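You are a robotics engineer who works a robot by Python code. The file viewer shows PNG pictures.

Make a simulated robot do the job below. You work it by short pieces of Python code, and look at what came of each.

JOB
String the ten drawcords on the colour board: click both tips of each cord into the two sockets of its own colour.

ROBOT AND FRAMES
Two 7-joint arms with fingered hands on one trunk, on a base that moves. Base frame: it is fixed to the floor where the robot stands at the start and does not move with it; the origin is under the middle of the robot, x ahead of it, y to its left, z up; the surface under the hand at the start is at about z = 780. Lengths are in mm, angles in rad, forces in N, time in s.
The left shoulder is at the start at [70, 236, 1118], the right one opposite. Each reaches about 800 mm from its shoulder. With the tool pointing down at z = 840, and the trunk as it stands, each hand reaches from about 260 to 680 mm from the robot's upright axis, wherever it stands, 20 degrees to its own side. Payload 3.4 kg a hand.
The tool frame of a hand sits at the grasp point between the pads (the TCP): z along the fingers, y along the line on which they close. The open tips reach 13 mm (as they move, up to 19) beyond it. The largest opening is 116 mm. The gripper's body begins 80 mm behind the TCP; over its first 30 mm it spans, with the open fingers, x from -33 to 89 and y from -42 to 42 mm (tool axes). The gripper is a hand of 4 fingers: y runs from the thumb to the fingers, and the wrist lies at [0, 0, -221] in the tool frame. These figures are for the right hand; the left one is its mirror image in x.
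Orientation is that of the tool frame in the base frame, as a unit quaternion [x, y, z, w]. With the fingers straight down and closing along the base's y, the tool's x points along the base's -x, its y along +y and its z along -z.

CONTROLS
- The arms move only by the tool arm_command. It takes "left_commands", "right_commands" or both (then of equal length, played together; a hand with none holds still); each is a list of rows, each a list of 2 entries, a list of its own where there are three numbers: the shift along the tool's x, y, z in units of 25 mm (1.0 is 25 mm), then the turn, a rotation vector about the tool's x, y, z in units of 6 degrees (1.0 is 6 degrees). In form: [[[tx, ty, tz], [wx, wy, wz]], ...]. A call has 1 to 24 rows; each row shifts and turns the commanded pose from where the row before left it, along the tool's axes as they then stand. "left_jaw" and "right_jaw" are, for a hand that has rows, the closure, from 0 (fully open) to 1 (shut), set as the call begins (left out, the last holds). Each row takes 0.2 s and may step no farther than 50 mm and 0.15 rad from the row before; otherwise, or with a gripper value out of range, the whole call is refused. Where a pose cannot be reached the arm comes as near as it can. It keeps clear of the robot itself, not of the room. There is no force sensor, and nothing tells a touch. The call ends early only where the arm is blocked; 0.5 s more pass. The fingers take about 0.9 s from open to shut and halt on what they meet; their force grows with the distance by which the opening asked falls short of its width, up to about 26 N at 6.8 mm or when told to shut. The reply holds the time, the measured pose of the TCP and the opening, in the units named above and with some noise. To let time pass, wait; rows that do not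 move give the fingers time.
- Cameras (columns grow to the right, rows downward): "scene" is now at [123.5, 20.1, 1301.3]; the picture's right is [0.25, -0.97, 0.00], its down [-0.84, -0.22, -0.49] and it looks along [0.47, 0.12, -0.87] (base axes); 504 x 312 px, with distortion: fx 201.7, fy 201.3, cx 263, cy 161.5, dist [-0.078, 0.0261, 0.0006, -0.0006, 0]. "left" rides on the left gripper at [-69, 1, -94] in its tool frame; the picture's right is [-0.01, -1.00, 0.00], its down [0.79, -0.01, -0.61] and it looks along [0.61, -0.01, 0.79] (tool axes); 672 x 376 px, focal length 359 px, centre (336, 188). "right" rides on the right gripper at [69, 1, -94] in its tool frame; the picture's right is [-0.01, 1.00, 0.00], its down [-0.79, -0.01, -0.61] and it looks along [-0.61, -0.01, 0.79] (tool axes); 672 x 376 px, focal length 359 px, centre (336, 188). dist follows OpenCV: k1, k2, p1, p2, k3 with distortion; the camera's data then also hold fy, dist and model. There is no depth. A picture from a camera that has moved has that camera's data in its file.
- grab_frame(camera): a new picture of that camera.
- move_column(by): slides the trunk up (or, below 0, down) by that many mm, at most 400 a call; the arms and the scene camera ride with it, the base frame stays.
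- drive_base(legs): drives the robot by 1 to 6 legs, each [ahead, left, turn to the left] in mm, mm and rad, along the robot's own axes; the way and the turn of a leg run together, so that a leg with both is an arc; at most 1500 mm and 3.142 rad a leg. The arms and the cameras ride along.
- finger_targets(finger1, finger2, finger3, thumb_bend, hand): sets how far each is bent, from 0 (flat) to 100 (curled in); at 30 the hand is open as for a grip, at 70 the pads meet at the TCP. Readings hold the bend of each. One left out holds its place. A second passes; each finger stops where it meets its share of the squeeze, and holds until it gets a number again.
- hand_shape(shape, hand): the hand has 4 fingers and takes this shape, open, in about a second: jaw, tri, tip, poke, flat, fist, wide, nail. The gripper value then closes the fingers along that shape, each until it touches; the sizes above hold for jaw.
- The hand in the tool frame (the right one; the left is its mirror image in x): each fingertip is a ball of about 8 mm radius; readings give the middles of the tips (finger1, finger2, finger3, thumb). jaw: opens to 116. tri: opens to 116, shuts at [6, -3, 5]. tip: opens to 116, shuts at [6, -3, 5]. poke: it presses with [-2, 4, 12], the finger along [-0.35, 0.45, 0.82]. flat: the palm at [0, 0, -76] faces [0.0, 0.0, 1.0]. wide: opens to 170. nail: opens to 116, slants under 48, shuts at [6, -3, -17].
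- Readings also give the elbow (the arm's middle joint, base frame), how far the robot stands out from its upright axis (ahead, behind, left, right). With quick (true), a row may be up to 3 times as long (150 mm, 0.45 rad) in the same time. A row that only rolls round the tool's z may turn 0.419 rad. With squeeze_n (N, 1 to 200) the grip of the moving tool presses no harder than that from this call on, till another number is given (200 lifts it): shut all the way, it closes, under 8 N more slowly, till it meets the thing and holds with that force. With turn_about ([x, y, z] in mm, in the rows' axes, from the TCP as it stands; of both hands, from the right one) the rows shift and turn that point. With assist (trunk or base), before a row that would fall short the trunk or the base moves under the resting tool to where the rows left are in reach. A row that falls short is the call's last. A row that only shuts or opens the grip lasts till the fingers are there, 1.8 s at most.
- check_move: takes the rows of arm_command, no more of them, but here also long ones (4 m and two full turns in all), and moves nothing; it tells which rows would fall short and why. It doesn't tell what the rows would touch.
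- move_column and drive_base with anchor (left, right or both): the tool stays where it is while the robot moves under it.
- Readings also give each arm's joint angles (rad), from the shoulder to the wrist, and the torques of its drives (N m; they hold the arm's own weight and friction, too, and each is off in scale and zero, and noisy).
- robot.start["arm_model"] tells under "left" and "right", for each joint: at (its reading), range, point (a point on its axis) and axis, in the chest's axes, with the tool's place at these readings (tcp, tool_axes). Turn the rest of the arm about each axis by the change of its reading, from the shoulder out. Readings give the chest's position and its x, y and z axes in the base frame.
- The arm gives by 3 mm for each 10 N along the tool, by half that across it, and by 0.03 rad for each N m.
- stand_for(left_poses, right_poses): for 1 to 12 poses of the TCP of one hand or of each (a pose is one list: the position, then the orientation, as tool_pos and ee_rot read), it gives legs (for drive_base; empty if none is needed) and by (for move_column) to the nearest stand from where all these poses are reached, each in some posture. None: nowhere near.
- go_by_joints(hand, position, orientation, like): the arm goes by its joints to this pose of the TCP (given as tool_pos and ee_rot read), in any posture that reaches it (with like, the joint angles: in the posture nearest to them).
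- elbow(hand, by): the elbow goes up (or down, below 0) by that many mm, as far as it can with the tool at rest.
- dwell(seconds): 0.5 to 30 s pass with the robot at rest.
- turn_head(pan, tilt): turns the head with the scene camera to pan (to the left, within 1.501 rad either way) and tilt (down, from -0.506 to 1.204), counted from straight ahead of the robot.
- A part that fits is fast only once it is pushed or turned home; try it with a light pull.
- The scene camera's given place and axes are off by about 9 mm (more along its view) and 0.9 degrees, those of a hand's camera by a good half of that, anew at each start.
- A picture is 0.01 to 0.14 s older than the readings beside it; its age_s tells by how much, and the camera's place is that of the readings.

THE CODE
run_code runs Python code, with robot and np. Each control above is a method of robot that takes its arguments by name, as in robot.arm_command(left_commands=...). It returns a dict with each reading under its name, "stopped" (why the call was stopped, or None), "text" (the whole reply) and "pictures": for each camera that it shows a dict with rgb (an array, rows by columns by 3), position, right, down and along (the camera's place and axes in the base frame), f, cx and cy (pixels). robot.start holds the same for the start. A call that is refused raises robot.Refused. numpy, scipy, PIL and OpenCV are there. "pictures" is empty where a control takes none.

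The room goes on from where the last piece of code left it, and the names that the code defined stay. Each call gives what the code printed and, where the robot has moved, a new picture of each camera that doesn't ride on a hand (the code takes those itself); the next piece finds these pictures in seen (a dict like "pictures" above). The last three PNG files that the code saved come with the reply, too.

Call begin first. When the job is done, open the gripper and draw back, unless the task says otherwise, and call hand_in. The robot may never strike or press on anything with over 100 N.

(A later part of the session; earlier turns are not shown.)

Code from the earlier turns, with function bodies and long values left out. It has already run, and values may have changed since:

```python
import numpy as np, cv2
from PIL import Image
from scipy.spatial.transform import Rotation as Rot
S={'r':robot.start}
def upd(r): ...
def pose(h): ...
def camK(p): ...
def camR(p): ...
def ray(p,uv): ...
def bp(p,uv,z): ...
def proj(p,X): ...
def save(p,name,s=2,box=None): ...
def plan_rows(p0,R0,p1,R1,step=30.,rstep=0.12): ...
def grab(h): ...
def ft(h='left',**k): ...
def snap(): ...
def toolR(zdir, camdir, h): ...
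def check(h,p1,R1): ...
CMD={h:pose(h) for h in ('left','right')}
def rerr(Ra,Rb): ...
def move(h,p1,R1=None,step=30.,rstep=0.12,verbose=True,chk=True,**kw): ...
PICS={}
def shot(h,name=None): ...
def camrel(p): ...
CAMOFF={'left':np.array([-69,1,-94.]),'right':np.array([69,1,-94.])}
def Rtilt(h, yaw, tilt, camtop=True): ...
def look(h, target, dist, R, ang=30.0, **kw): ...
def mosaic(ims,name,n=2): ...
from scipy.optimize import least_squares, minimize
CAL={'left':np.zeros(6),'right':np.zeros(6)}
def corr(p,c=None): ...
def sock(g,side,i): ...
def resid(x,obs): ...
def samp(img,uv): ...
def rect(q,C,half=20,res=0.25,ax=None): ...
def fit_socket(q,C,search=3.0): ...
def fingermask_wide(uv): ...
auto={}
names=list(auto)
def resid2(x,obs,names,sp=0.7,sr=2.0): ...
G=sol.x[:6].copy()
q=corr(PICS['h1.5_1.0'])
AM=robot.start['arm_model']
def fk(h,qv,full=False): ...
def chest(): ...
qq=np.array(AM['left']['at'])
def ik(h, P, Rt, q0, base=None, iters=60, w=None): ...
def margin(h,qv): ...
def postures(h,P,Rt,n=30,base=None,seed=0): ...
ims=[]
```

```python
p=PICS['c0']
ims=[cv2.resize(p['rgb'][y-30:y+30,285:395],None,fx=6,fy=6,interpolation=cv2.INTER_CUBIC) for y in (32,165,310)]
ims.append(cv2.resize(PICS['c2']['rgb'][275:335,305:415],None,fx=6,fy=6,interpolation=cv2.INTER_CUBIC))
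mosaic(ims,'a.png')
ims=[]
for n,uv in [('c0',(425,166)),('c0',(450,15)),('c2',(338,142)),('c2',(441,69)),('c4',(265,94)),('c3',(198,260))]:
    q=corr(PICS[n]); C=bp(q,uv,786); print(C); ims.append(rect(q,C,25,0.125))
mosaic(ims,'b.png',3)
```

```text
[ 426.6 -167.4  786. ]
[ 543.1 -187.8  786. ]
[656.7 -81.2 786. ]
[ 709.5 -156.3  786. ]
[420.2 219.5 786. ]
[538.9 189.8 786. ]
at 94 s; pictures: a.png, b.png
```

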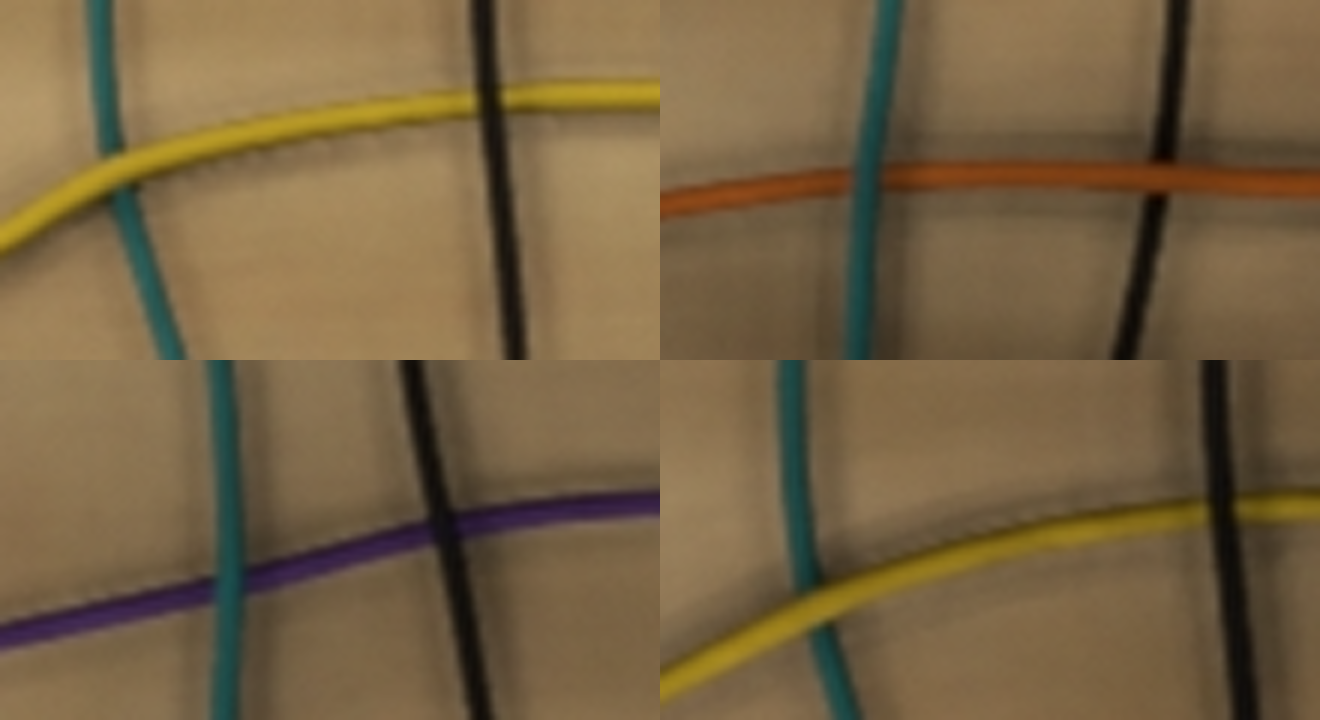

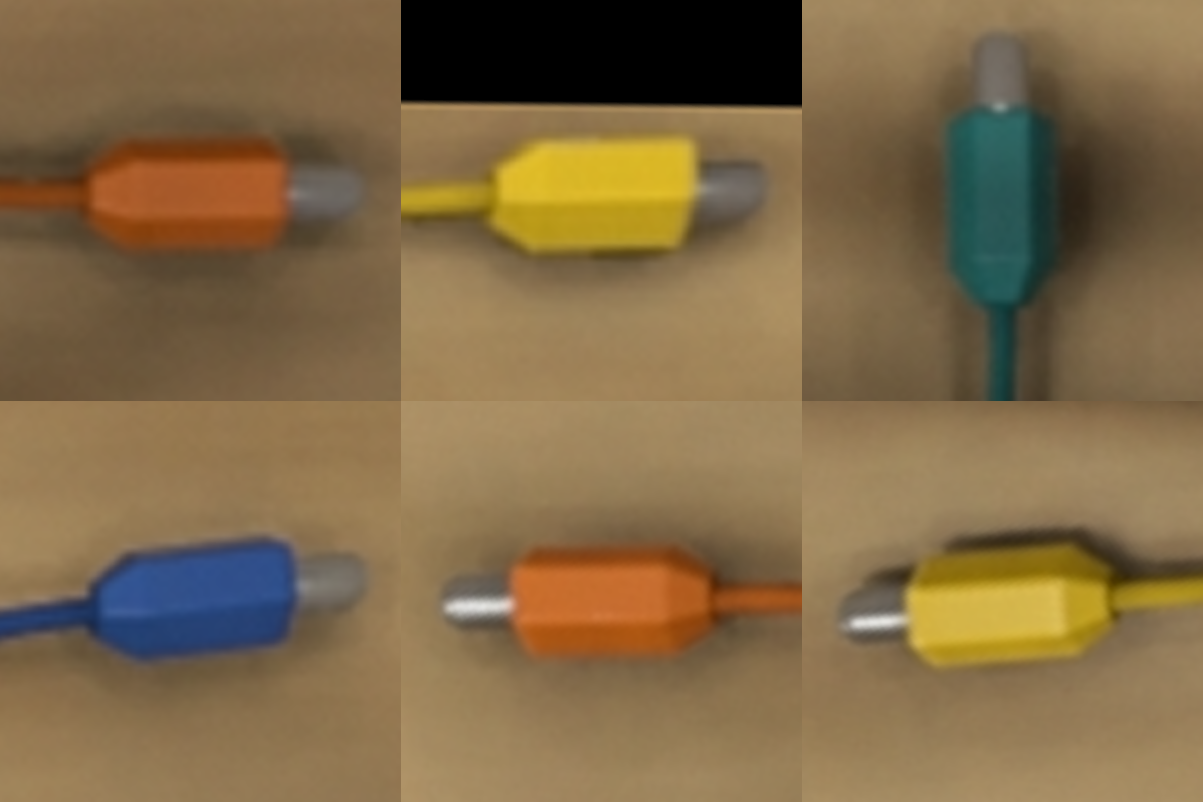

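```python
def best_post(h,P,Rt,base,n=24):
    ps=postures(h,P,Rt,n,base); return ps
I3=np.eye(3)
for cz in (1118,1018):
  for h,yaw,tys in (('right',90,(-100,50,200)),('left',-90,(100,-50,-200))):
    for tx in (300,450):
      for ty in tys:
        line='%s cz%d (%d,%d) '%(h,cz,tx,ty)
        for top in (False,True):
            ps=postures(h,[tx,ty,805],Rtilt(h,yaw,45,top),12,(np.array([0,0,cz]),I3))
            line+=(' | %.2f %s'%(ps[0][0],np.round(ps[0][1],1).tolist())) if ps else ' | none'
        print(line)
```

```text
right cz1118 (300,-100)  | 0.17 [-0.3, 0.2, 0.0, 2.3, 1.0, -1.8, -2.7] | 0.17 [-0.3, 0.5, -0.1, 2.3, -2.0, 1.6, -2.6]
right cz1118 (300,50)  | 0.28 [1.5, 0.7, -2.0, 2.2, -2.1, 0.4, 1.7] | 0.28 [-0.1, 0.2, -0.6, 2.2, -2.4, 1.5, -2.3]
right cz1118 (300,200)  | 0.60 [1.0, 0.2, -1.6, 1.9, -2.2, 0.9, 1.6] | 0.60 [0.9, 0.2, -1.5, 1.9, -2.2, 0.9, -1.5]
right cz1118 (450,-100)  | 0.41 [1.6, 0.9, -2.2, 1.8, -0.7, 0.6, 0.2] | 0.54 [1.5, 0.9, -2.0, 1.8, 2.3, -0.7, 0.3]
right cz1118 (450,50)  | 0.51 [1.6, 0.5, -2.1, 1.7, -0.9, 0.4, 0.6] | 0.71 [0.8, 0.5, -1.0, 1.7, -1.8, 1.1, -2.3]
right cz1118 (450,200)  | 0.49 [1.1, 0.1, -1.5, 1.3, -1.6, 0.7, 1.0] | 0.47 [1.0, 0.1, -1.4, 1.3, -1.7, 0.8, -2.1]
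left cz1118 (300,100)  | 0.17 [-0.3, 0.2, 0.0, 2.3, 1.0, -1.8, -2.7] | 0.17 [-0.3, 0.5, -0.1, 2.3, -2.0, 1.6, -2.6]
left cz1118 (300,-50)  | 0.28 [0.4, 0.6, -1.0, 2.2, -2.1, 1.1, 1.2] | 0.28 [-0.1, 0.2, -0.6, 2.2, -2.4, 1.5, -2.3]
left cz1118 (300,-200)  | 0.59 [1.0, 0.2, -1.6, 1.8, -2.2, 0.8, 1.7] | 0.59 [0.9, 0.2, -1.5, 1.8, -2.2, 0.9, -1.5]
left cz1118 (450,100)  | 0.41 [1.6, 0.9, -2.2, 1.8, -0.7, 0.6, 0.2] | 0.54 [1.5, 0.9, -2.0, 1.8, 2.3, -0.7, 0.3]
left cz1118 (450,-50)  | 0.51 [1.6, 0.5, -2.1, 1.7, -0.9, 0.4, 0.6] | 0.71 [0.8, 0.5, -1.1, 1.7, -1.8, 1.1, -2.3]
left cz1118 (450,-200)  | 0.48 [1.1, 0.1, -1.5, 1.3, -1.6, 0.7, 1.0] | 0.46 [1.0, 0.1, -1.4, 1.3, -1.7, 0.8, -2.1]
right cz1018 (300,-100)  | none | none
right cz1018 (300,50)  | 0.13 [0.7, 0.6, -1.0, 2.4, -2.0, 1.2, 1.4] | 0.13 [0.1, 0.0, -0.5, 2.4, -2.4, 1.9, -2.1]
right cz1018 (300,200)  | 0.32 [2.2, -0.1, -2.2, 2.0, 1.0, -0.1, -0.4] | 0.53 [1.2, 0.2, -1.5, 2.0, -2.0, 0.9, -1.3]
right cz1018 (450,-100)  | 0.62 [1.6, 1.1, -1.8, 1.9, -0.9, 0.9, 0.5] | 0.60 [0.7, 0.8, -0.6, 1.9, -1.5, 1.4, -2.4]
right cz1018 (450,50)  | 0.72 [1.4, 0.6, -1.6, 1.8, -1.3, 0.8, 1.0] | 0.72 [1.0, 0.6, -1.1, 1.8, -1.6, 1.1, -2.1]
right cz1018 (450,200)  | 0.48 [1.7, 0.1, -1.9, 1.4, -1.0, 0.5, 1.0] | 0.50 [1.2, 0.1, -1.3, 1.4, -1.7, 1.0, -2.0]
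left cz1018 (300,100)  | none | none
left cz1018 (300,-50)  | 0.14 [0.7, 0.6, -1.0, 2.4, -2.0, 1.2, 1.4] | 0.14 [0.1, 0.0, -0.5, 2.4, -2.4, 1.8, -2.1]
left cz1018 (300,-200)  | 0.32 [2.2, -0.1, -2.2, 2.0, 1.0, -0.1, -0.5] | 0.54 [1.2, 0.2, -1.5, 2.0, -2.0, 0.9, -1.3]
left cz1018 (450,100)  | 0.62 [1.6, 1.0, -1.8, 1.9, -0.9, 0.9, 0.5] | 0.60 [0.7, 0.9, -0.7, 1.9, -1.4, 1.3, -2.4]
left cz1018 (450,-50)  | 0.72 [1.4, 0.6, -1.6, 1.8, -1.3, 0.8, 1.0] | 0.72 [1.0, 0.5, -1.1, 1.8, -1.6, 1.1, -2.1]
left cz1018 (450,-200)  | 0.39 [1.9, -0.0, -2.1, 1.4, -0.5, 0.4, 0.8] | 0.49 [1.2, 0.1, -1.3, 1.4, -1.7, 1.0, -2.0]
at 94 s; pictures: none, as the robot has not moved
```

```python
move('right',[420,50,1000],Rtilt('right',30,37))
def fset(h,tol=1.6,n=4,verbose=False,**k):
    idx={'finger1':0,'finger2':1,'finger3':2,'thumb_bend':3}
    for i in range(n):
        r=upd(robot.finger_targets(hand=h,**k))
        if all(abs(r[h+'_bend'][idx[a]]-v)<=tol for a,v in k.items()): break
    if verbose: print(h,k,'calls',i+1,r[h+'_fingertips'],r[h+'_bend'])
    return r
for h in ('left','right'):
    upd(robot.hand_shape(shape='jaw',hand=h))
    fset(h,finger2=100,finger3=30,finger1=58,thumb_bend=58,verbose=True)
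    fset(h,finger3=88,verbose=True)
    fset(h,finger3=93,n=2,verbose=True)
ims=[]
for h in ('left','right'):
    for b in (58,66):
        fset(h,finger1=b,thumb_bend=b,n=1); fset(h,finger1=b,thumb_bend=b,verbose=True)
        p=shot(h,'f_%s_%d'%(h,b)); ims.append(p['rgb'])
mosaic(ims,'a.png')
```

```text
right at [418.1  49.1 999.8] err [-1.9 -0.9 -0.2] rot(mrad) [-1.  -3.2 -1.7]
left {'finger2': 100, 'finger3': 30, 'finger1': 58, 'thumb_bend': 58} calls 4 [[-19.1, 27.3, 4.5], [17.7, -21.2, -42.7], [19.3, -66.1, 4.7], [-19.3, -27.2, 5.2]] [57.0, 100.0, 30.0, 57.0]
left {'finger3': 88} calls 4 [[-19.1, 27.3, 4.5], [18.5, -19.5, -43.3], [18.4, 10.0, -16.3], [-19.3, -27.2, 5.2]] [57.0, 100.0, 84.0, 57.0]
left {'finger3': 93} calls 2 [[-19.1, 27.3, 4.5], [18.7, -19.1, -45.3], [19.3, 11.2, -21.6], [-19.3, -27.2, 5.2]] [57.0, 100.0, 86.0, 57.0]
right {'finger2': 100, 'finger3': 30, 'finger1': 58, 'thumb_bend': 58} calls 4 [[18.7, 26.9, 5.2], [-18.9, -21.3, -42.2], [-19.5, -65.8, 4.6], [19.4, -26.8, 4.1]] [57.0, 100.0, 30.0, 57.0]
right {'finger3': 88} calls 4 [[18.7, 26.9, 5.2], [-18.9, -19.0, -43.9], [-18.7, 9.8, -15.9], [19.4, -26.8, 4.1]] [57.0, 100.0, 84.0, 57.0]
right {'finger3': 93} calls 2 [[18.7, 26.9, 5.2], [-19.2, -19.7, -45.3], [-19.4, 11.6, -19.9], [19.4, -26.8, 4.1]] [57.0, 100.0, 86.0, 57.0]
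left {'finger1': 58, 'thumb_bend': 58} calls 1 [[-19.1, 27.3, 4.5], [18.7, -19.1, -45.3], [19.3, 11.2, -21.6], [-19.3, -27.2, 5.2]] [57.0, 100.0, 86.0, 57.0]
left {'finger1': 66, 'thumb_bend': 66} calls 1 [[-18.9, 13.7, 4.3], [18.7, -19.1, -45.3], [19.3, 11.2, -21.6], [-18.6, -13.6, 5.2]] [66.0, 100.0, 86.0, 66.0]
right {'finger1': 58, 'thumb_bend': 58} calls 1 [[18.7, 26.9, 5.2], [-19.2, -19.7, -45.3], [-19.4, 11.6, -19.9], [19.4, -26.8, 4.1]] [57.0, 100.0, 86.0, 57.0]
right {'finger1': 66, 'thumb_bend': 66} calls 1 [[19.0, 14.0, 4.5], [-19.2, -19.7, -45.3], [-19.4, 11.6, -19.9], [19.7, -14.7, 5.5]] [66.0, 100.0, 86.0, 66.0]
at 128 s; pictures: scene, a.png
```

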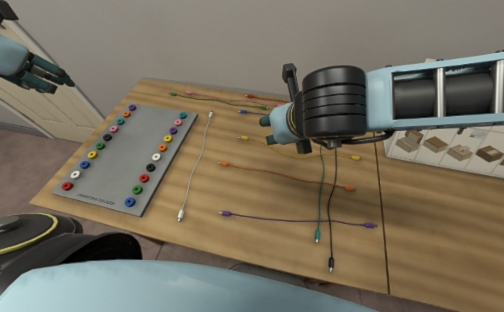

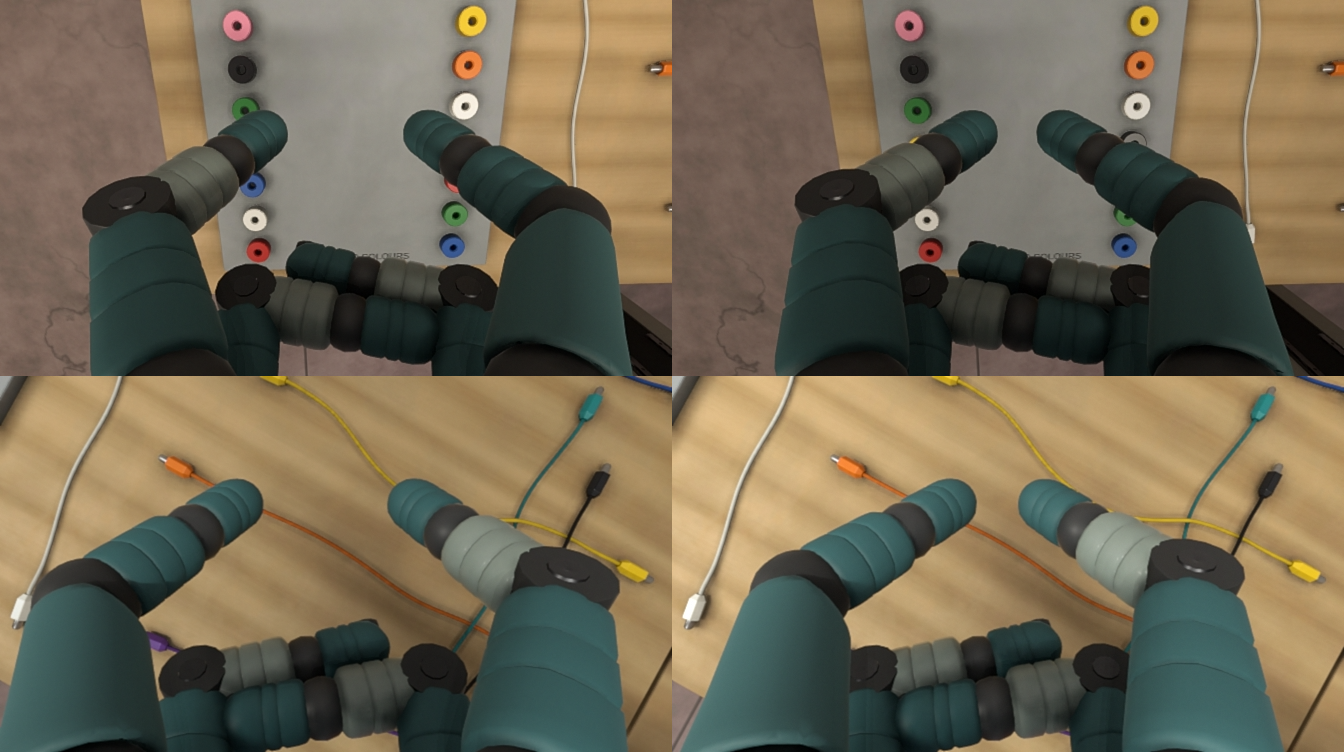

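```python
for h in ('left','right'):
    fset(h,finger3=87,finger1=45,thumb_bend=45,n=2,verbose=True)
    shot(h,'f_%s_45'%h)
def basepose():
    return np.array(S['r']['robot x, y, heading'],float)
def drive_rel(legs,**kw):
    b0=basepose(); before={h:pose(h) for h in CMD}
    r=upd(robot.drive_base(legs=legs,**kw)); b1=basepose()
    if r.get('stopped'): print(r['text'])
    Rz=Rot.from_rotvec([0,0,b1[2]-b0[2]]).as_matrix()
    for h in CMD:
        if kw.get('anchor') in (h,'both'): continue
        p,R=CMD[h]; CMD[h]=(Rz@(p-np.r_[b0[:2],0])+np.r_[b1[:2],0],Rz@R)
    print('base',np.round(b1,3).tolist(),'cmd-meas',[CMD[h][0]-pose(h)[0] for h in CMD])
    return r
def drive_to(x,y,**kw):
    b=basepose(); c,s=np.cos(b[2]),np.sin(b[2]); d=np.array([x,y])-b[:2]
    return drive_rel([[float(c*d[0]+s*d[1]),float(-s*d[0]+c*d[1]),float(-b[2])]],**kw)
def column(by,**kw):
    z0=S['r']['chest position'][2]; r=upd(robot.move_column(by=by,**kw))
    for h in CMD:
        if kw.get('anchor') in (h,'both'): continue
        CMD[h]=(CMD[h][0]+[0,0,by],CMD[h][1])
    print('chest',r['chest position'],[CMD[h][0]-pose(h)[0] for h in CMD]); return r
drive_to(-330,0)
drive_to(-330,350)
ims=[]
for pan,tilt in [(0,1.0),(0.5,0.9)]:
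    r=upd(robot.turn_head(pan=pan,tilt=tilt)); p=shot('scene','t%.1f'%pan); ims.append(cv2.resize(p['rgb'],(1008,624),interpolation=cv2.INTER_CUBIC))
mosaic(ims,'a.png',1)
mosaic([shot(h,'t'+h)['rgb'] for h in ('left','right')],'b.png')
```

```text
left {'finger3': 87, 'finger1': 45, 'thumb_bend': 45} calls 2 [[-18.9, 44.6, 4.9], [18.9, -18.9, -43.5], [19.3, 10.0, -14.6], [-19.0, -43.9, 4.7]] [45.0, 100.0, 83.0, 45.0]
right {'finger3': 87, 'finger1': 45, 'thumb_bend': 45} calls 2 [[19.2, 44.1, 4.9], [-18.5, -19.5, -44.7], [-19.8, 10.4, -15.1], [18.9, -44.7, 5.3]] [45.0, 100.0, 84.0, 45.0]
base [-334.7, 0.1, -0.003] cmd-meas [array([-5.3, -2.6,  2.3]), array([-4.3, -0.5,  2. ])]
base [-330.7, 347.3, -0.0] cmd-meas [array([-1.8, -2.3,  0.2]), array([-1.7, -1.5,  0.7])]
at 140 s; pictures: scene, a.png, b.png
```

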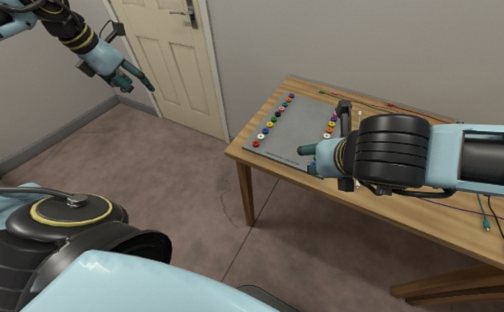

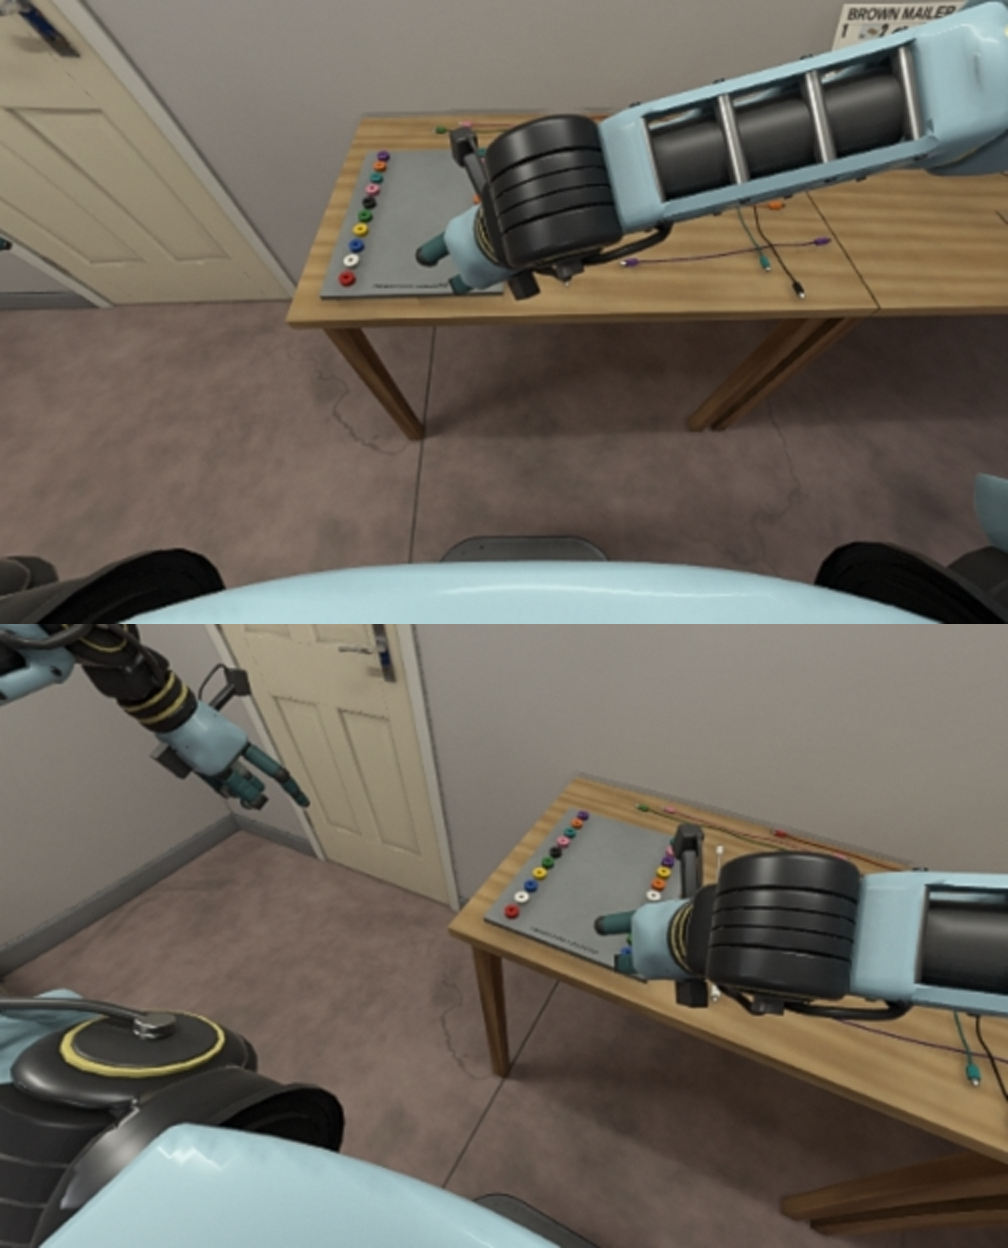

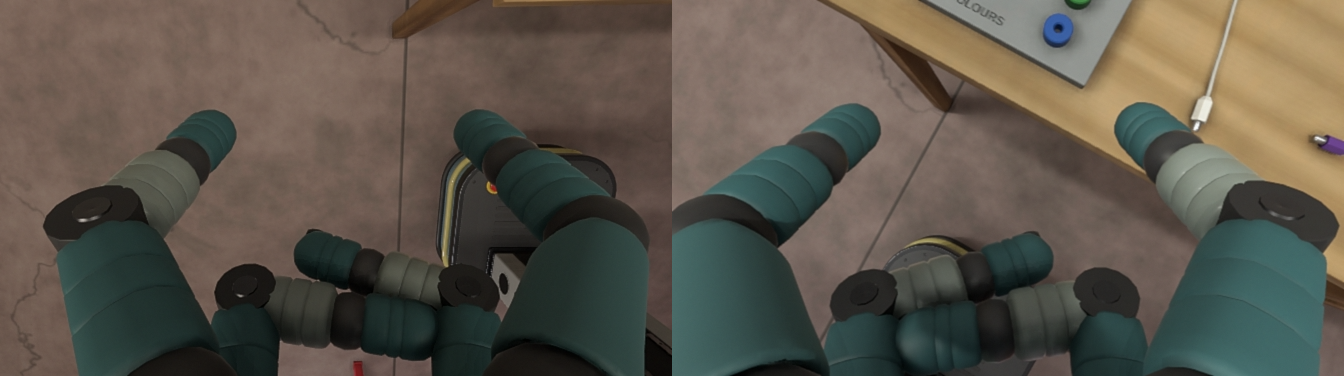

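```python
q=corr(PICS['t0.0'])
for uv in [(417,440),(697,432)]: print('leg foot',bp(q,np.array(uv)/2,0))
q=corr(PICS['tleft']); print('leg foot',bp(q,(400,38),0))
for z in (100,200):
    print(z,[bp(q,uv,z)[:2]-basepose()[:2] for uv in [(437,220),(445,165),(520,143),(570,147),(615,185)]])
r=upd(robot.turn_head(pan=0,tilt=1.0))
drive_to(-30,350)
print(S['r']['stands out'])
ims=[]
views=[((480,540,800),260,30,37),((330,540,800),260,40,37),((400,540,800),300,90,40),((450,440,800),170,90,45),((430,540,800),300,0,25),((500,440,800),200,45,55),((350,450,800),180,60,15),((400,540,800),330,110,30)]
upd(robot.finger_targets(hand='right',finger1=10,thumb_bend=10)); fset('right',finger1=10,thumb_bend=10)
for i,(t,d,yw,tl) in enumerate(views):
    try: look('right',t,d,Rtilt('right',yw,tl),ang=25)
    except RuntimeError as e: print(i,e); continue
    robot.dwell(seconds=0.5)
    p=shot('right','rb%d'%i); ims.append(p['rgb'])
mosaic(ims,'a.png')
```

```text
leg foot [180.2 706.1   0. ]
leg foot [ 205.3 -220.3    0. ]
leg foot [199.4 708.9   0. ]
100 [array([-21. , 230.2]), array([160.1, 221.1]), array([228.3,   0.5]), array([ 216.3, -153.6]), array([  96.2, -319. ])]
200 [array([ 19.7, 261.6]), array([183.9, 253.4]), array([245.7,  53.5]), array([234.8, -86.2]), array([ 125.9, -236.2])]
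base [-33.6, 350.7, -0.002] cmd-meas [array([-1.7, -0. , -1.3]), array([0.5, 1.7, 0.3])]
[466.0, 263.0, 629.0, 376.0]
right at [438.3 512.7 936.4] err [ 4.3 -1.9 -1.3] rot(mrad) [-4.1 -4.1 -4.8]
right at [291.5 506.1 937. ] err [ 2.4 -0.9 -0.7] rot(mrad) [ 1.4 -8.   0.8]
right at [402.5 468.5 971.6] err [ 3.5 -1.4 -1.8] rot(mrad) [-5.4 -8.9 -0.2]
right at [452.7 395.6 843.6] err [ 3.7 -3.9 -0.9] rot(mrad) [-5.  -2.2  5.2]
right at [410.1 539.7 984. ] err [ 2.9 -1.3 -1.6] rot(mrad) [-2.  -1.2 -0.4]
right at [458.4 395.  863. ] err [ 3.4 -1.5  0.2] rot(mrad) [-3.3 -3.5 -3.9]
right at [347.5 439.9 868.5] err [ 3.9 -1.  -0.1] rot(mrad) [-4.9 -5.2  1.9]
right at [ 415.9  498.4 1013.7] err [ 2.6 -2.2  0.9] rot(mrad) [-1.2 -6.1 -3.3]
at 169 s; pictures: scene, a.png
```

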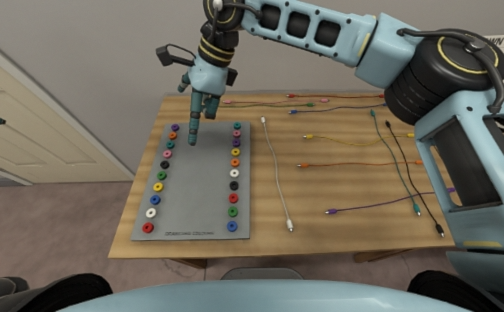

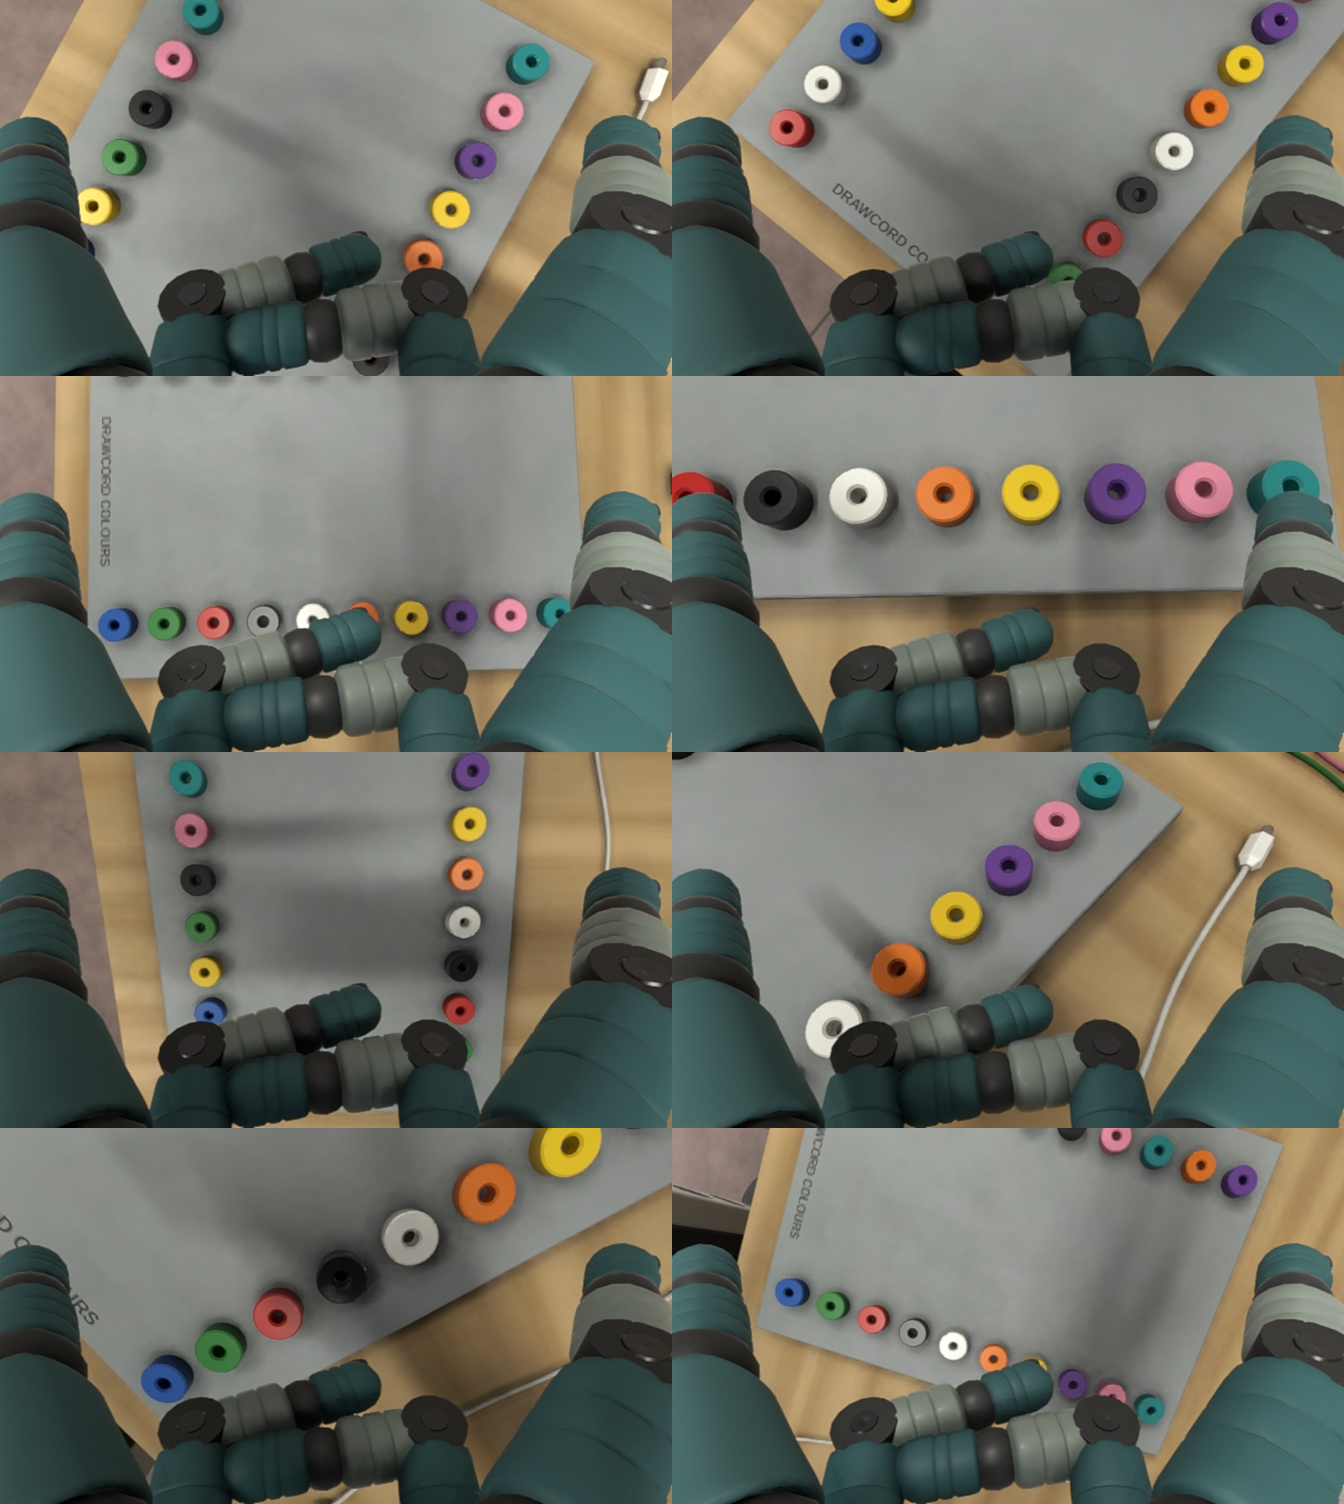

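```python
manR={'rb0':{('L',6):(174,59),('L',4):(120,157),('R',9):(531,62),('R',6):(451,209)},
'rb1':{('L',0):(115,127),('L',2):(185,41),('R',6):(573,63),('R',2):(432,238)},
'rb2':{('R',0):(114,249),('R',6):(412,241),('R',8):(510,239)},
'rb3':{('R',4):(185,119),('R',6):(359,116),('R',8):(532,112)},
'rb4':{('L',7):(186,26),('L',3):(204,220),('R',6):(469,72),('R',2):(460,259)},
'rb5':{('R',9):(429,27),('R',6):(284,162),('R',5):(225,215)},
'rb6':{('R',0):(164,255),('R',2):(277,189),('R',5):(487,66)},
'rb7':{('R',0):(117,165),('R',4):(281,218),('L',9):(570,52),('L',7):(486,22)}}
f=lambda c: resid(np.r_[G,c],manR)
s_=least_squares(f,np.zeros(6)); print(s_.x,np.std(s_.fun)); CAL['right']=s_.x
def mask_r(uv,rad):
    u,v=uv
    if v+rad>228 and 150<u<480: return not(v+rad<262 and (u<270 or u>400))
    return v+rad>115 and (u-rad<85+max(0,v-250)*0.6 or u+rad>570-max(0,v-250)*0.7)
for n in manR:
    q=corr(PICS[n]); o={}
    for s in 'LR':
        for i in range(10):
            C=sock(G,s,i); uv=proj(q,C)[0]
            rad=13*q['f']/np.linalg.norm(C-q['position'])
            if not(rad<uv[0]<672-rad and rad<uv[1]<376-rad) or mask_r(uv,rad): continue
            X,scv=fit_socket(q,C,3.6)
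            o[(s,i)]=proj(q,X)[0]
    auto[n]=o
# nominal camera in tool
NOM={}
for h in ('left','right'):
    ps=[p for p in PICS.values() if p.get('hand')==h]
    ts=np.array([camrel(p)[0] for p in ps]); Rm=Rot.from_matrix([camrel(p)[1] for p in ps]).mean()
    print(h,len(ps),ts.mean(0),ts.std(0),np.round(Rm.as_matrix().T,4).tolist(),(Rot.from_matrix([camrel(p)[1] for p in ps])*Rm.inv()).as_rotvec().std(0)*1000)
    NOM[h]=(ts.mean(0),Rm.as_matrix())
def toolcam(h,c=None,rgb=None):
    t,R=NOM[h]; p=dict(position=t,right=R[:,0],down=R[:,1],along=R[:,2],f=359.4,cx=336.,cy=188.,hand=h,rgb=rgb)
    return corr(p,c)
def overlay(q,polys,s=4,box=None):
    x0,y0,x1,y1=box or (0,0,672,376)
    im=cv2.resize(q['rgb'][y0:y1,x0:x1],None,fx=s,fy=s,interpolation=cv2.INTER_CUBIC)
    for X,col in polys:
        uv=(proj(q,X)-[x0,y0]+0.5)*s-0.5
        if len(uv)==1: cv2.drawMarker(im,tuple(int(round(a)) for a in uv[0]),col,cv2.MARKER_CROSS,12,1)
        else: cv2.polylines(im,[np.round(uv*16).astype(np.int32)],False,col,1,cv2.LINE_AA,4)
    return im
def circ(C,r,n=(0,0,1),k=40):
    n=np.array(n,float); n/=np.linalg.norm(n); a=np.cross(n,[1,0,0] if abs(n[0])<.9 else [0,1,0]); a/=np.linalg.norm(a); b=np.cross(n,a)
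    th=np.linspace(0,2*np.pi,k+1)[:,None]; return np.array(C)+r*(np.cos(th)*a+np.sin(th)*b)
ims=[]
for h in ('left','right'):
    p=PICS['f_%s_66'%h]; q=toolcam(h,rgb=p['rgb'])
    ims.append(overlay(q,[(circ(p['tips'][k],8,p['tips'][k]-q['position']),(255,255,0)) for k in (0,3)],6,(230,85,450,185)))
mosaic(ims,'a.png',1)
```

```text
[ 4.9 -0.  -0.4  6.7 -3.2 -6.3] 1.1159498752042132
left 16 [-69.2   0.1 -93.2] [1.1 0.5 0.8] [[-0.0087, -1.0, 0.0002], [0.7948, -0.007, -0.6068], [0.6068, -0.0051, 0.7949]] [1.3 1.7 1.5]
right 16 [ 68.9   0.4 -95. ] [0.8 1.2 0.8] [[-0.0087, 1.0, 0.0005], [-0.7956, -0.0066, -0.6058], [-0.6058, -0.0057, 0.7956]] [1.4 1.3 1.3]
at 169 s; pictures: a.png
```

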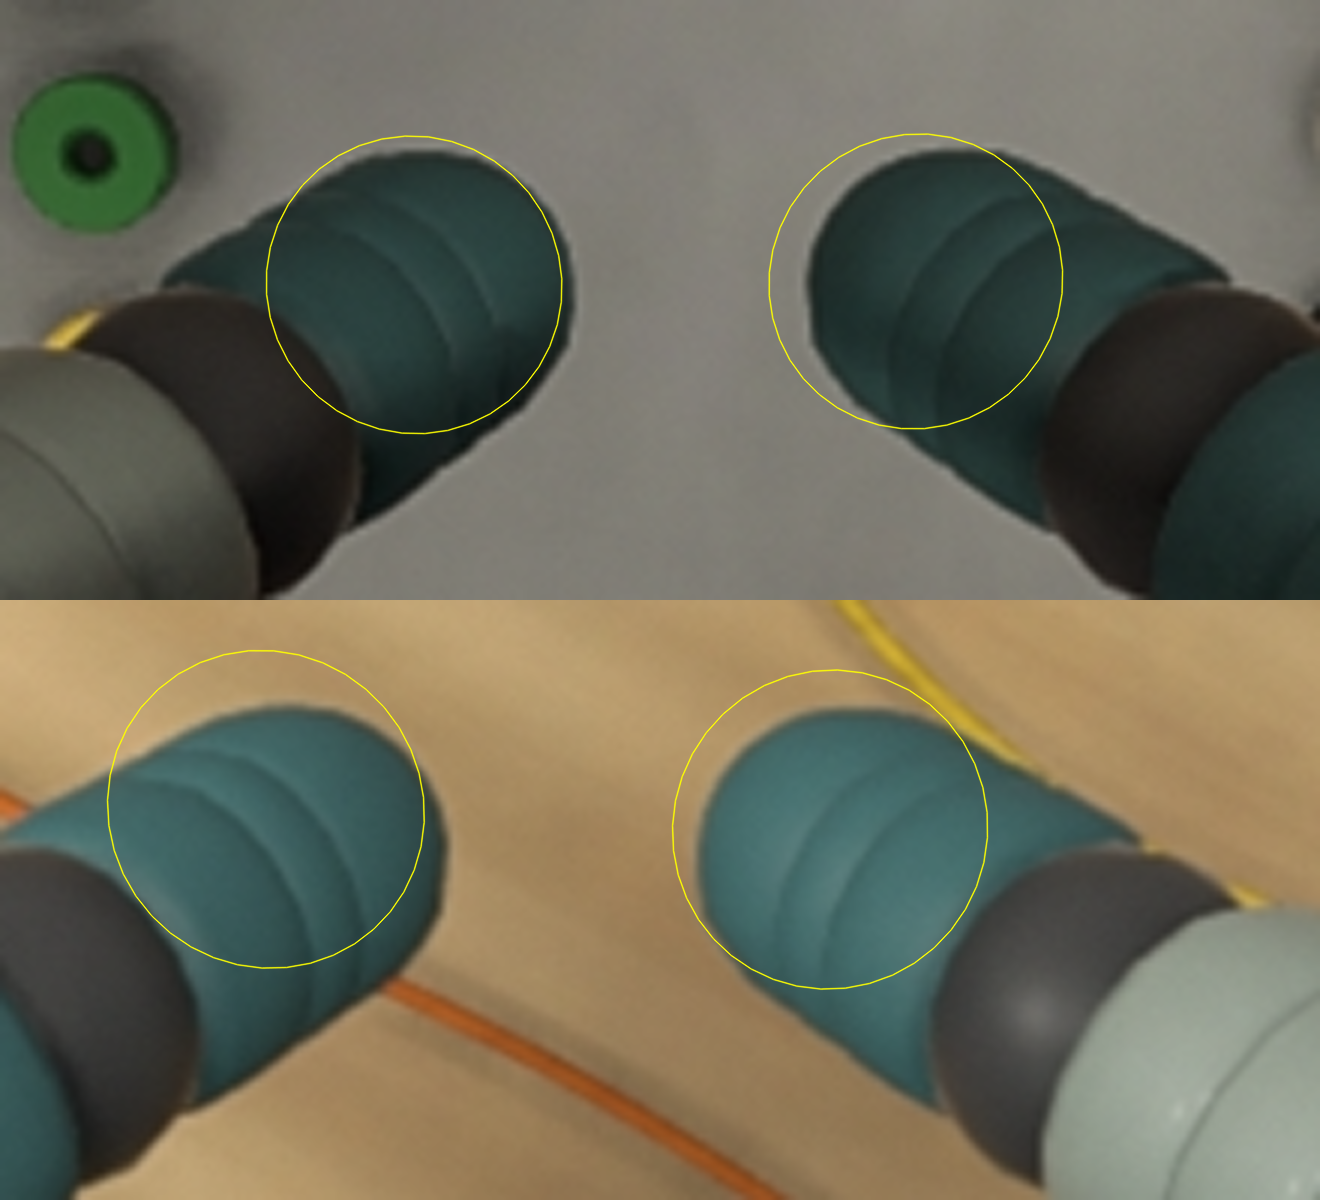

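```python
for h in NOM: NOM[h]=(CAMOFF[h].copy(),NOM[h][1])
def fit_tip(rgb,uv0,ang,r0=24):
    im=cv2.GaussianBlur(np.sqrt(rgb.astype(np.float32)+8)*10,(0,0),0.8)
    gx=cv2.Sobel(im,cv2.CV_32F,1,0,ksize=3)/8; gy=cv2.Sobel(im,cv2.CV_32F,0,1,ksize=3)/8
    th=np.radians(ang+np.linspace(-85,85,50)); cs=np.c_[np.cos(th),np.sin(th)]
    def f(x):
        uv=x[:2]+cs*x[2]; g=samp(gx,uv)*cs[:,:1]+samp(gy,uv)*cs[:,1:]
        return -np.sqrt(np.linalg.norm(g,axis=1)).mean()
    best=min((f(np.r_[uv0+[a,b],r]),a,b,r) for a in range(-12,13,1) for b in range(-12,13,1) for r in (r0-1,r0+1))
    x=np.r_[uv0+best[1:3],best[3]]
    s=minimize(f,x,method='Nelder-Mead',options=dict(initial_simplex=np.vstack([x,x+np.eye(3)*0.5]),xatol=0.02))
    return s.x
TIPOBS={'left':[],'right':[]}
for h in ('left','right'):
    for b,yy in ((58,27.1),(66,14.0)):
        p=PICS['f_%s_%d'%(h,b)]; q=toolcam(h)
        for k,sg in ((0,1),(3,-1)):
            X=np.array([-19 if h=='left' else 19,sg*yy,4.8]); uv0=proj(q,X)[0]
            x=fit_tip(p['rgb'],uv0,-35 if uv0[0]<336 else -145,23 if h=='left' else 25); print(h,b,k,uv0,np.round(x,2).tolist())
            TIPOBS[h].append((X,x[:2]))
names=list(auto)
def resid3(x):
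    out=[]; g=np.r_[x[:4],39,220]; cal={'left':x[4:10],'right':x[10:16]}
    for k,n in enumerate(names):
        h=PICS[n]['hand']; q=corr(PICS[n],cal[h]+x[16+6*k:22+6*k]); ks=list(auto[n])
        out+=list(((proj(q,[sock(g,s,i) for s,i in ks])-np.array([auto[n][kk] for kk in ks]))/0.25).ravel())
    for h in TIPOBS:
        q=toolcam(h,cal[h]); out+=list(((proj(q,[a for a,b in TIPOBS[h]])-np.array([b for a,b in TIPOBS[h]]))/1.5).ravel())
    e=x[16:].reshape(-1,6)
    return np.r_[out,x[4:7]/6,x[7:10]/10,x[10:13]/6,x[13:16]/10,(e[:,:3]/.7).ravel(),(e[:,3:]/1.5).ravel()]
sol=least_squares(resid3,np.r_[G[:4],CAL['left'],CAL['right'],np.zeros(6*len(names))],loss='soft_l1')
print(np.round(sol.x[:16],3).tolist()); cov=np.linalg.inv(sol.jac.T@sol.jac); print(np.round(np.sqrt(np.diag(cov))[:16],2).tolist())
k=0
for j,n in enumerate(names):
    m=2*len(auto[n]); print(n,m//2,round(float(np.sqrt(np.mean(sol.fun[k:k+m]**2))*.25),2),sol.x[16+6*j:22+6*j]); k+=m
print(sol.fun[k:k+16]*1.5)
```

```text
left 58 0 [260.9 129.5] [263.38, 133.65, 23.9]
left 58 3 [425.6 129.4] [427.58, 133.7, 24.67]
left 66 0 [300.8 129.5] [300.77, 133.71, 24.27]
left 66 3 [385.9 129.4] [388.48, 133.47, 24.38]
right 58 0 [408.9 124.3] [413.13, 128.13, 26.17]
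right 58 3 [231.  124.6] [236.3, 128.32, 26.32]
right 66 0 [365.8 124.4] [371.95, 128.24, 26.14]
right 66 3 [273.9 124.5] [278.26, 127.8, 25.83]
[405.57, 541.883, 805.312, 0.019, -3.127, -1.552, -10.502, 1.644, 1.97, 12.01, 3.591, -0.854, -1.7, 6.265, -2.104, -4.03]
[0.33, 0.32, 0.87, 0.0, 0.32, 0.37, 0.87, 1.14, 1.06, 2.74, 0.35, 0.4, 0.86, 2.17, 1.44, 2.71]
b0 12 0.23 [ 0.   0.5  0.9 -0.1 -0.4 -0.3]
b1 10 0.17 [-0.6  0.5 -0.9 -0.5 -0.9  1.1]
b2 9 0.24 [ 0.5 -0.2  0.2  0.1  0.7 -0.6]
b3 9 0.26 [-0.5 -0.3 -0.9  0.9 -0.3 -1.3]
b4 11 0.35 [-0.3  0.3  0.5  0.2  0.4  1.3]
b5 14 0.23 [ 0.6  1.6  0.  -0.6 -0.2  0.5]
b6 6 0.41 [-0.8  1.2  0.3 -1.  -0.2  0.3]
b7 6 0.19 [ 1.  -0.  -1.3 -0.1  0.2  1.4]
b8 4 0.1 [-0.3  1.4  0.5 -0.5  0.1 -0.8]
b9 16 0.23 [-0.4 -0.1 -0.   0.2  0.2 -1.2]
rb0 7 0.39 [ 0.6  0.4  0.2 -0.1  0.5 -0.1]
rb1 9 0.41 [-0.3  0.6  0.2 -0.2  0.5 -0. ]
rb2 4 0.19 [ 0.5  0.8 -0.1 -0.8  0.9 -1.1]
rb3 5 0.2 [ 0.9  0.3 -0.8 -0.1  0.1  0.5]
rb4 10 0.27 [-0.3 -0.6 -0.3  1.1 -0.8 -0.8]
rb5 5 0.21 [ 0.  -0.6 -0.3  0.2 -0.2  0.2]
rb6 5 0.75 [ 0.6 -0.4  0.3  0.5  0.4  1. ]
rb7 7 0.21 [ 2.   0.5  0.5 -0.8 -0.4  0.5]
[ 0.7 -1.  -0.4 -1.7  2.8 -1.2 -0.6 -1.3 -1.3 -0.6 -0.4 -0.1 -2.8 -0.6  0.1  0.2]
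at 169 s; pictures: none, as the robot has not moved
```

```python
G=np.r_[sol.x[:4],39,220]; CAL['left']=sol.x[4:10].copy(); CAL['right']=sol.x[10:16].copy()
def bpx(q,uv,x):
    o,d=ray(q,uv); return o+d*(x-o[0])/d[0]
p=PICS['f_right_66']; q=toolcam('right',rgb=p['rgb'])
polys=[]
for y in range(-70,71,10): polys.append((np.array([[19,y,z] for z in (-60,20)]),(255,255,0) if y%50 else (255,0,0)))
for z in range(-60,21,10): polys.append((np.array([[19,y,z] for y in (-70,70)]),(255,255,0) if z%50 else (255,0,0)))
Image.fromarray(overlay(q,polys,3,(70,80,600,300))).save('a.png')
# plane x=19 rectified
g=np.arange(-70,70,0.1); gz=np.arange(20,-60,-0.1); A,B=np.meshgrid(g,gz)
uv=proj(q,np.c_[np.full(A.size,19.),A.ravel(),B.ravel()]).astype(np.float32).reshape(*A.shape,2)
im=cv2.remap(p['rgb'],uv[...,0],uv[...,1],cv2.INTER_CUBIC); im[::100]=255; im[:,::100]=255
Image.fromarray(im).save('b.png')
```

```text
at 169 s; pictures: a.png, b.png
```

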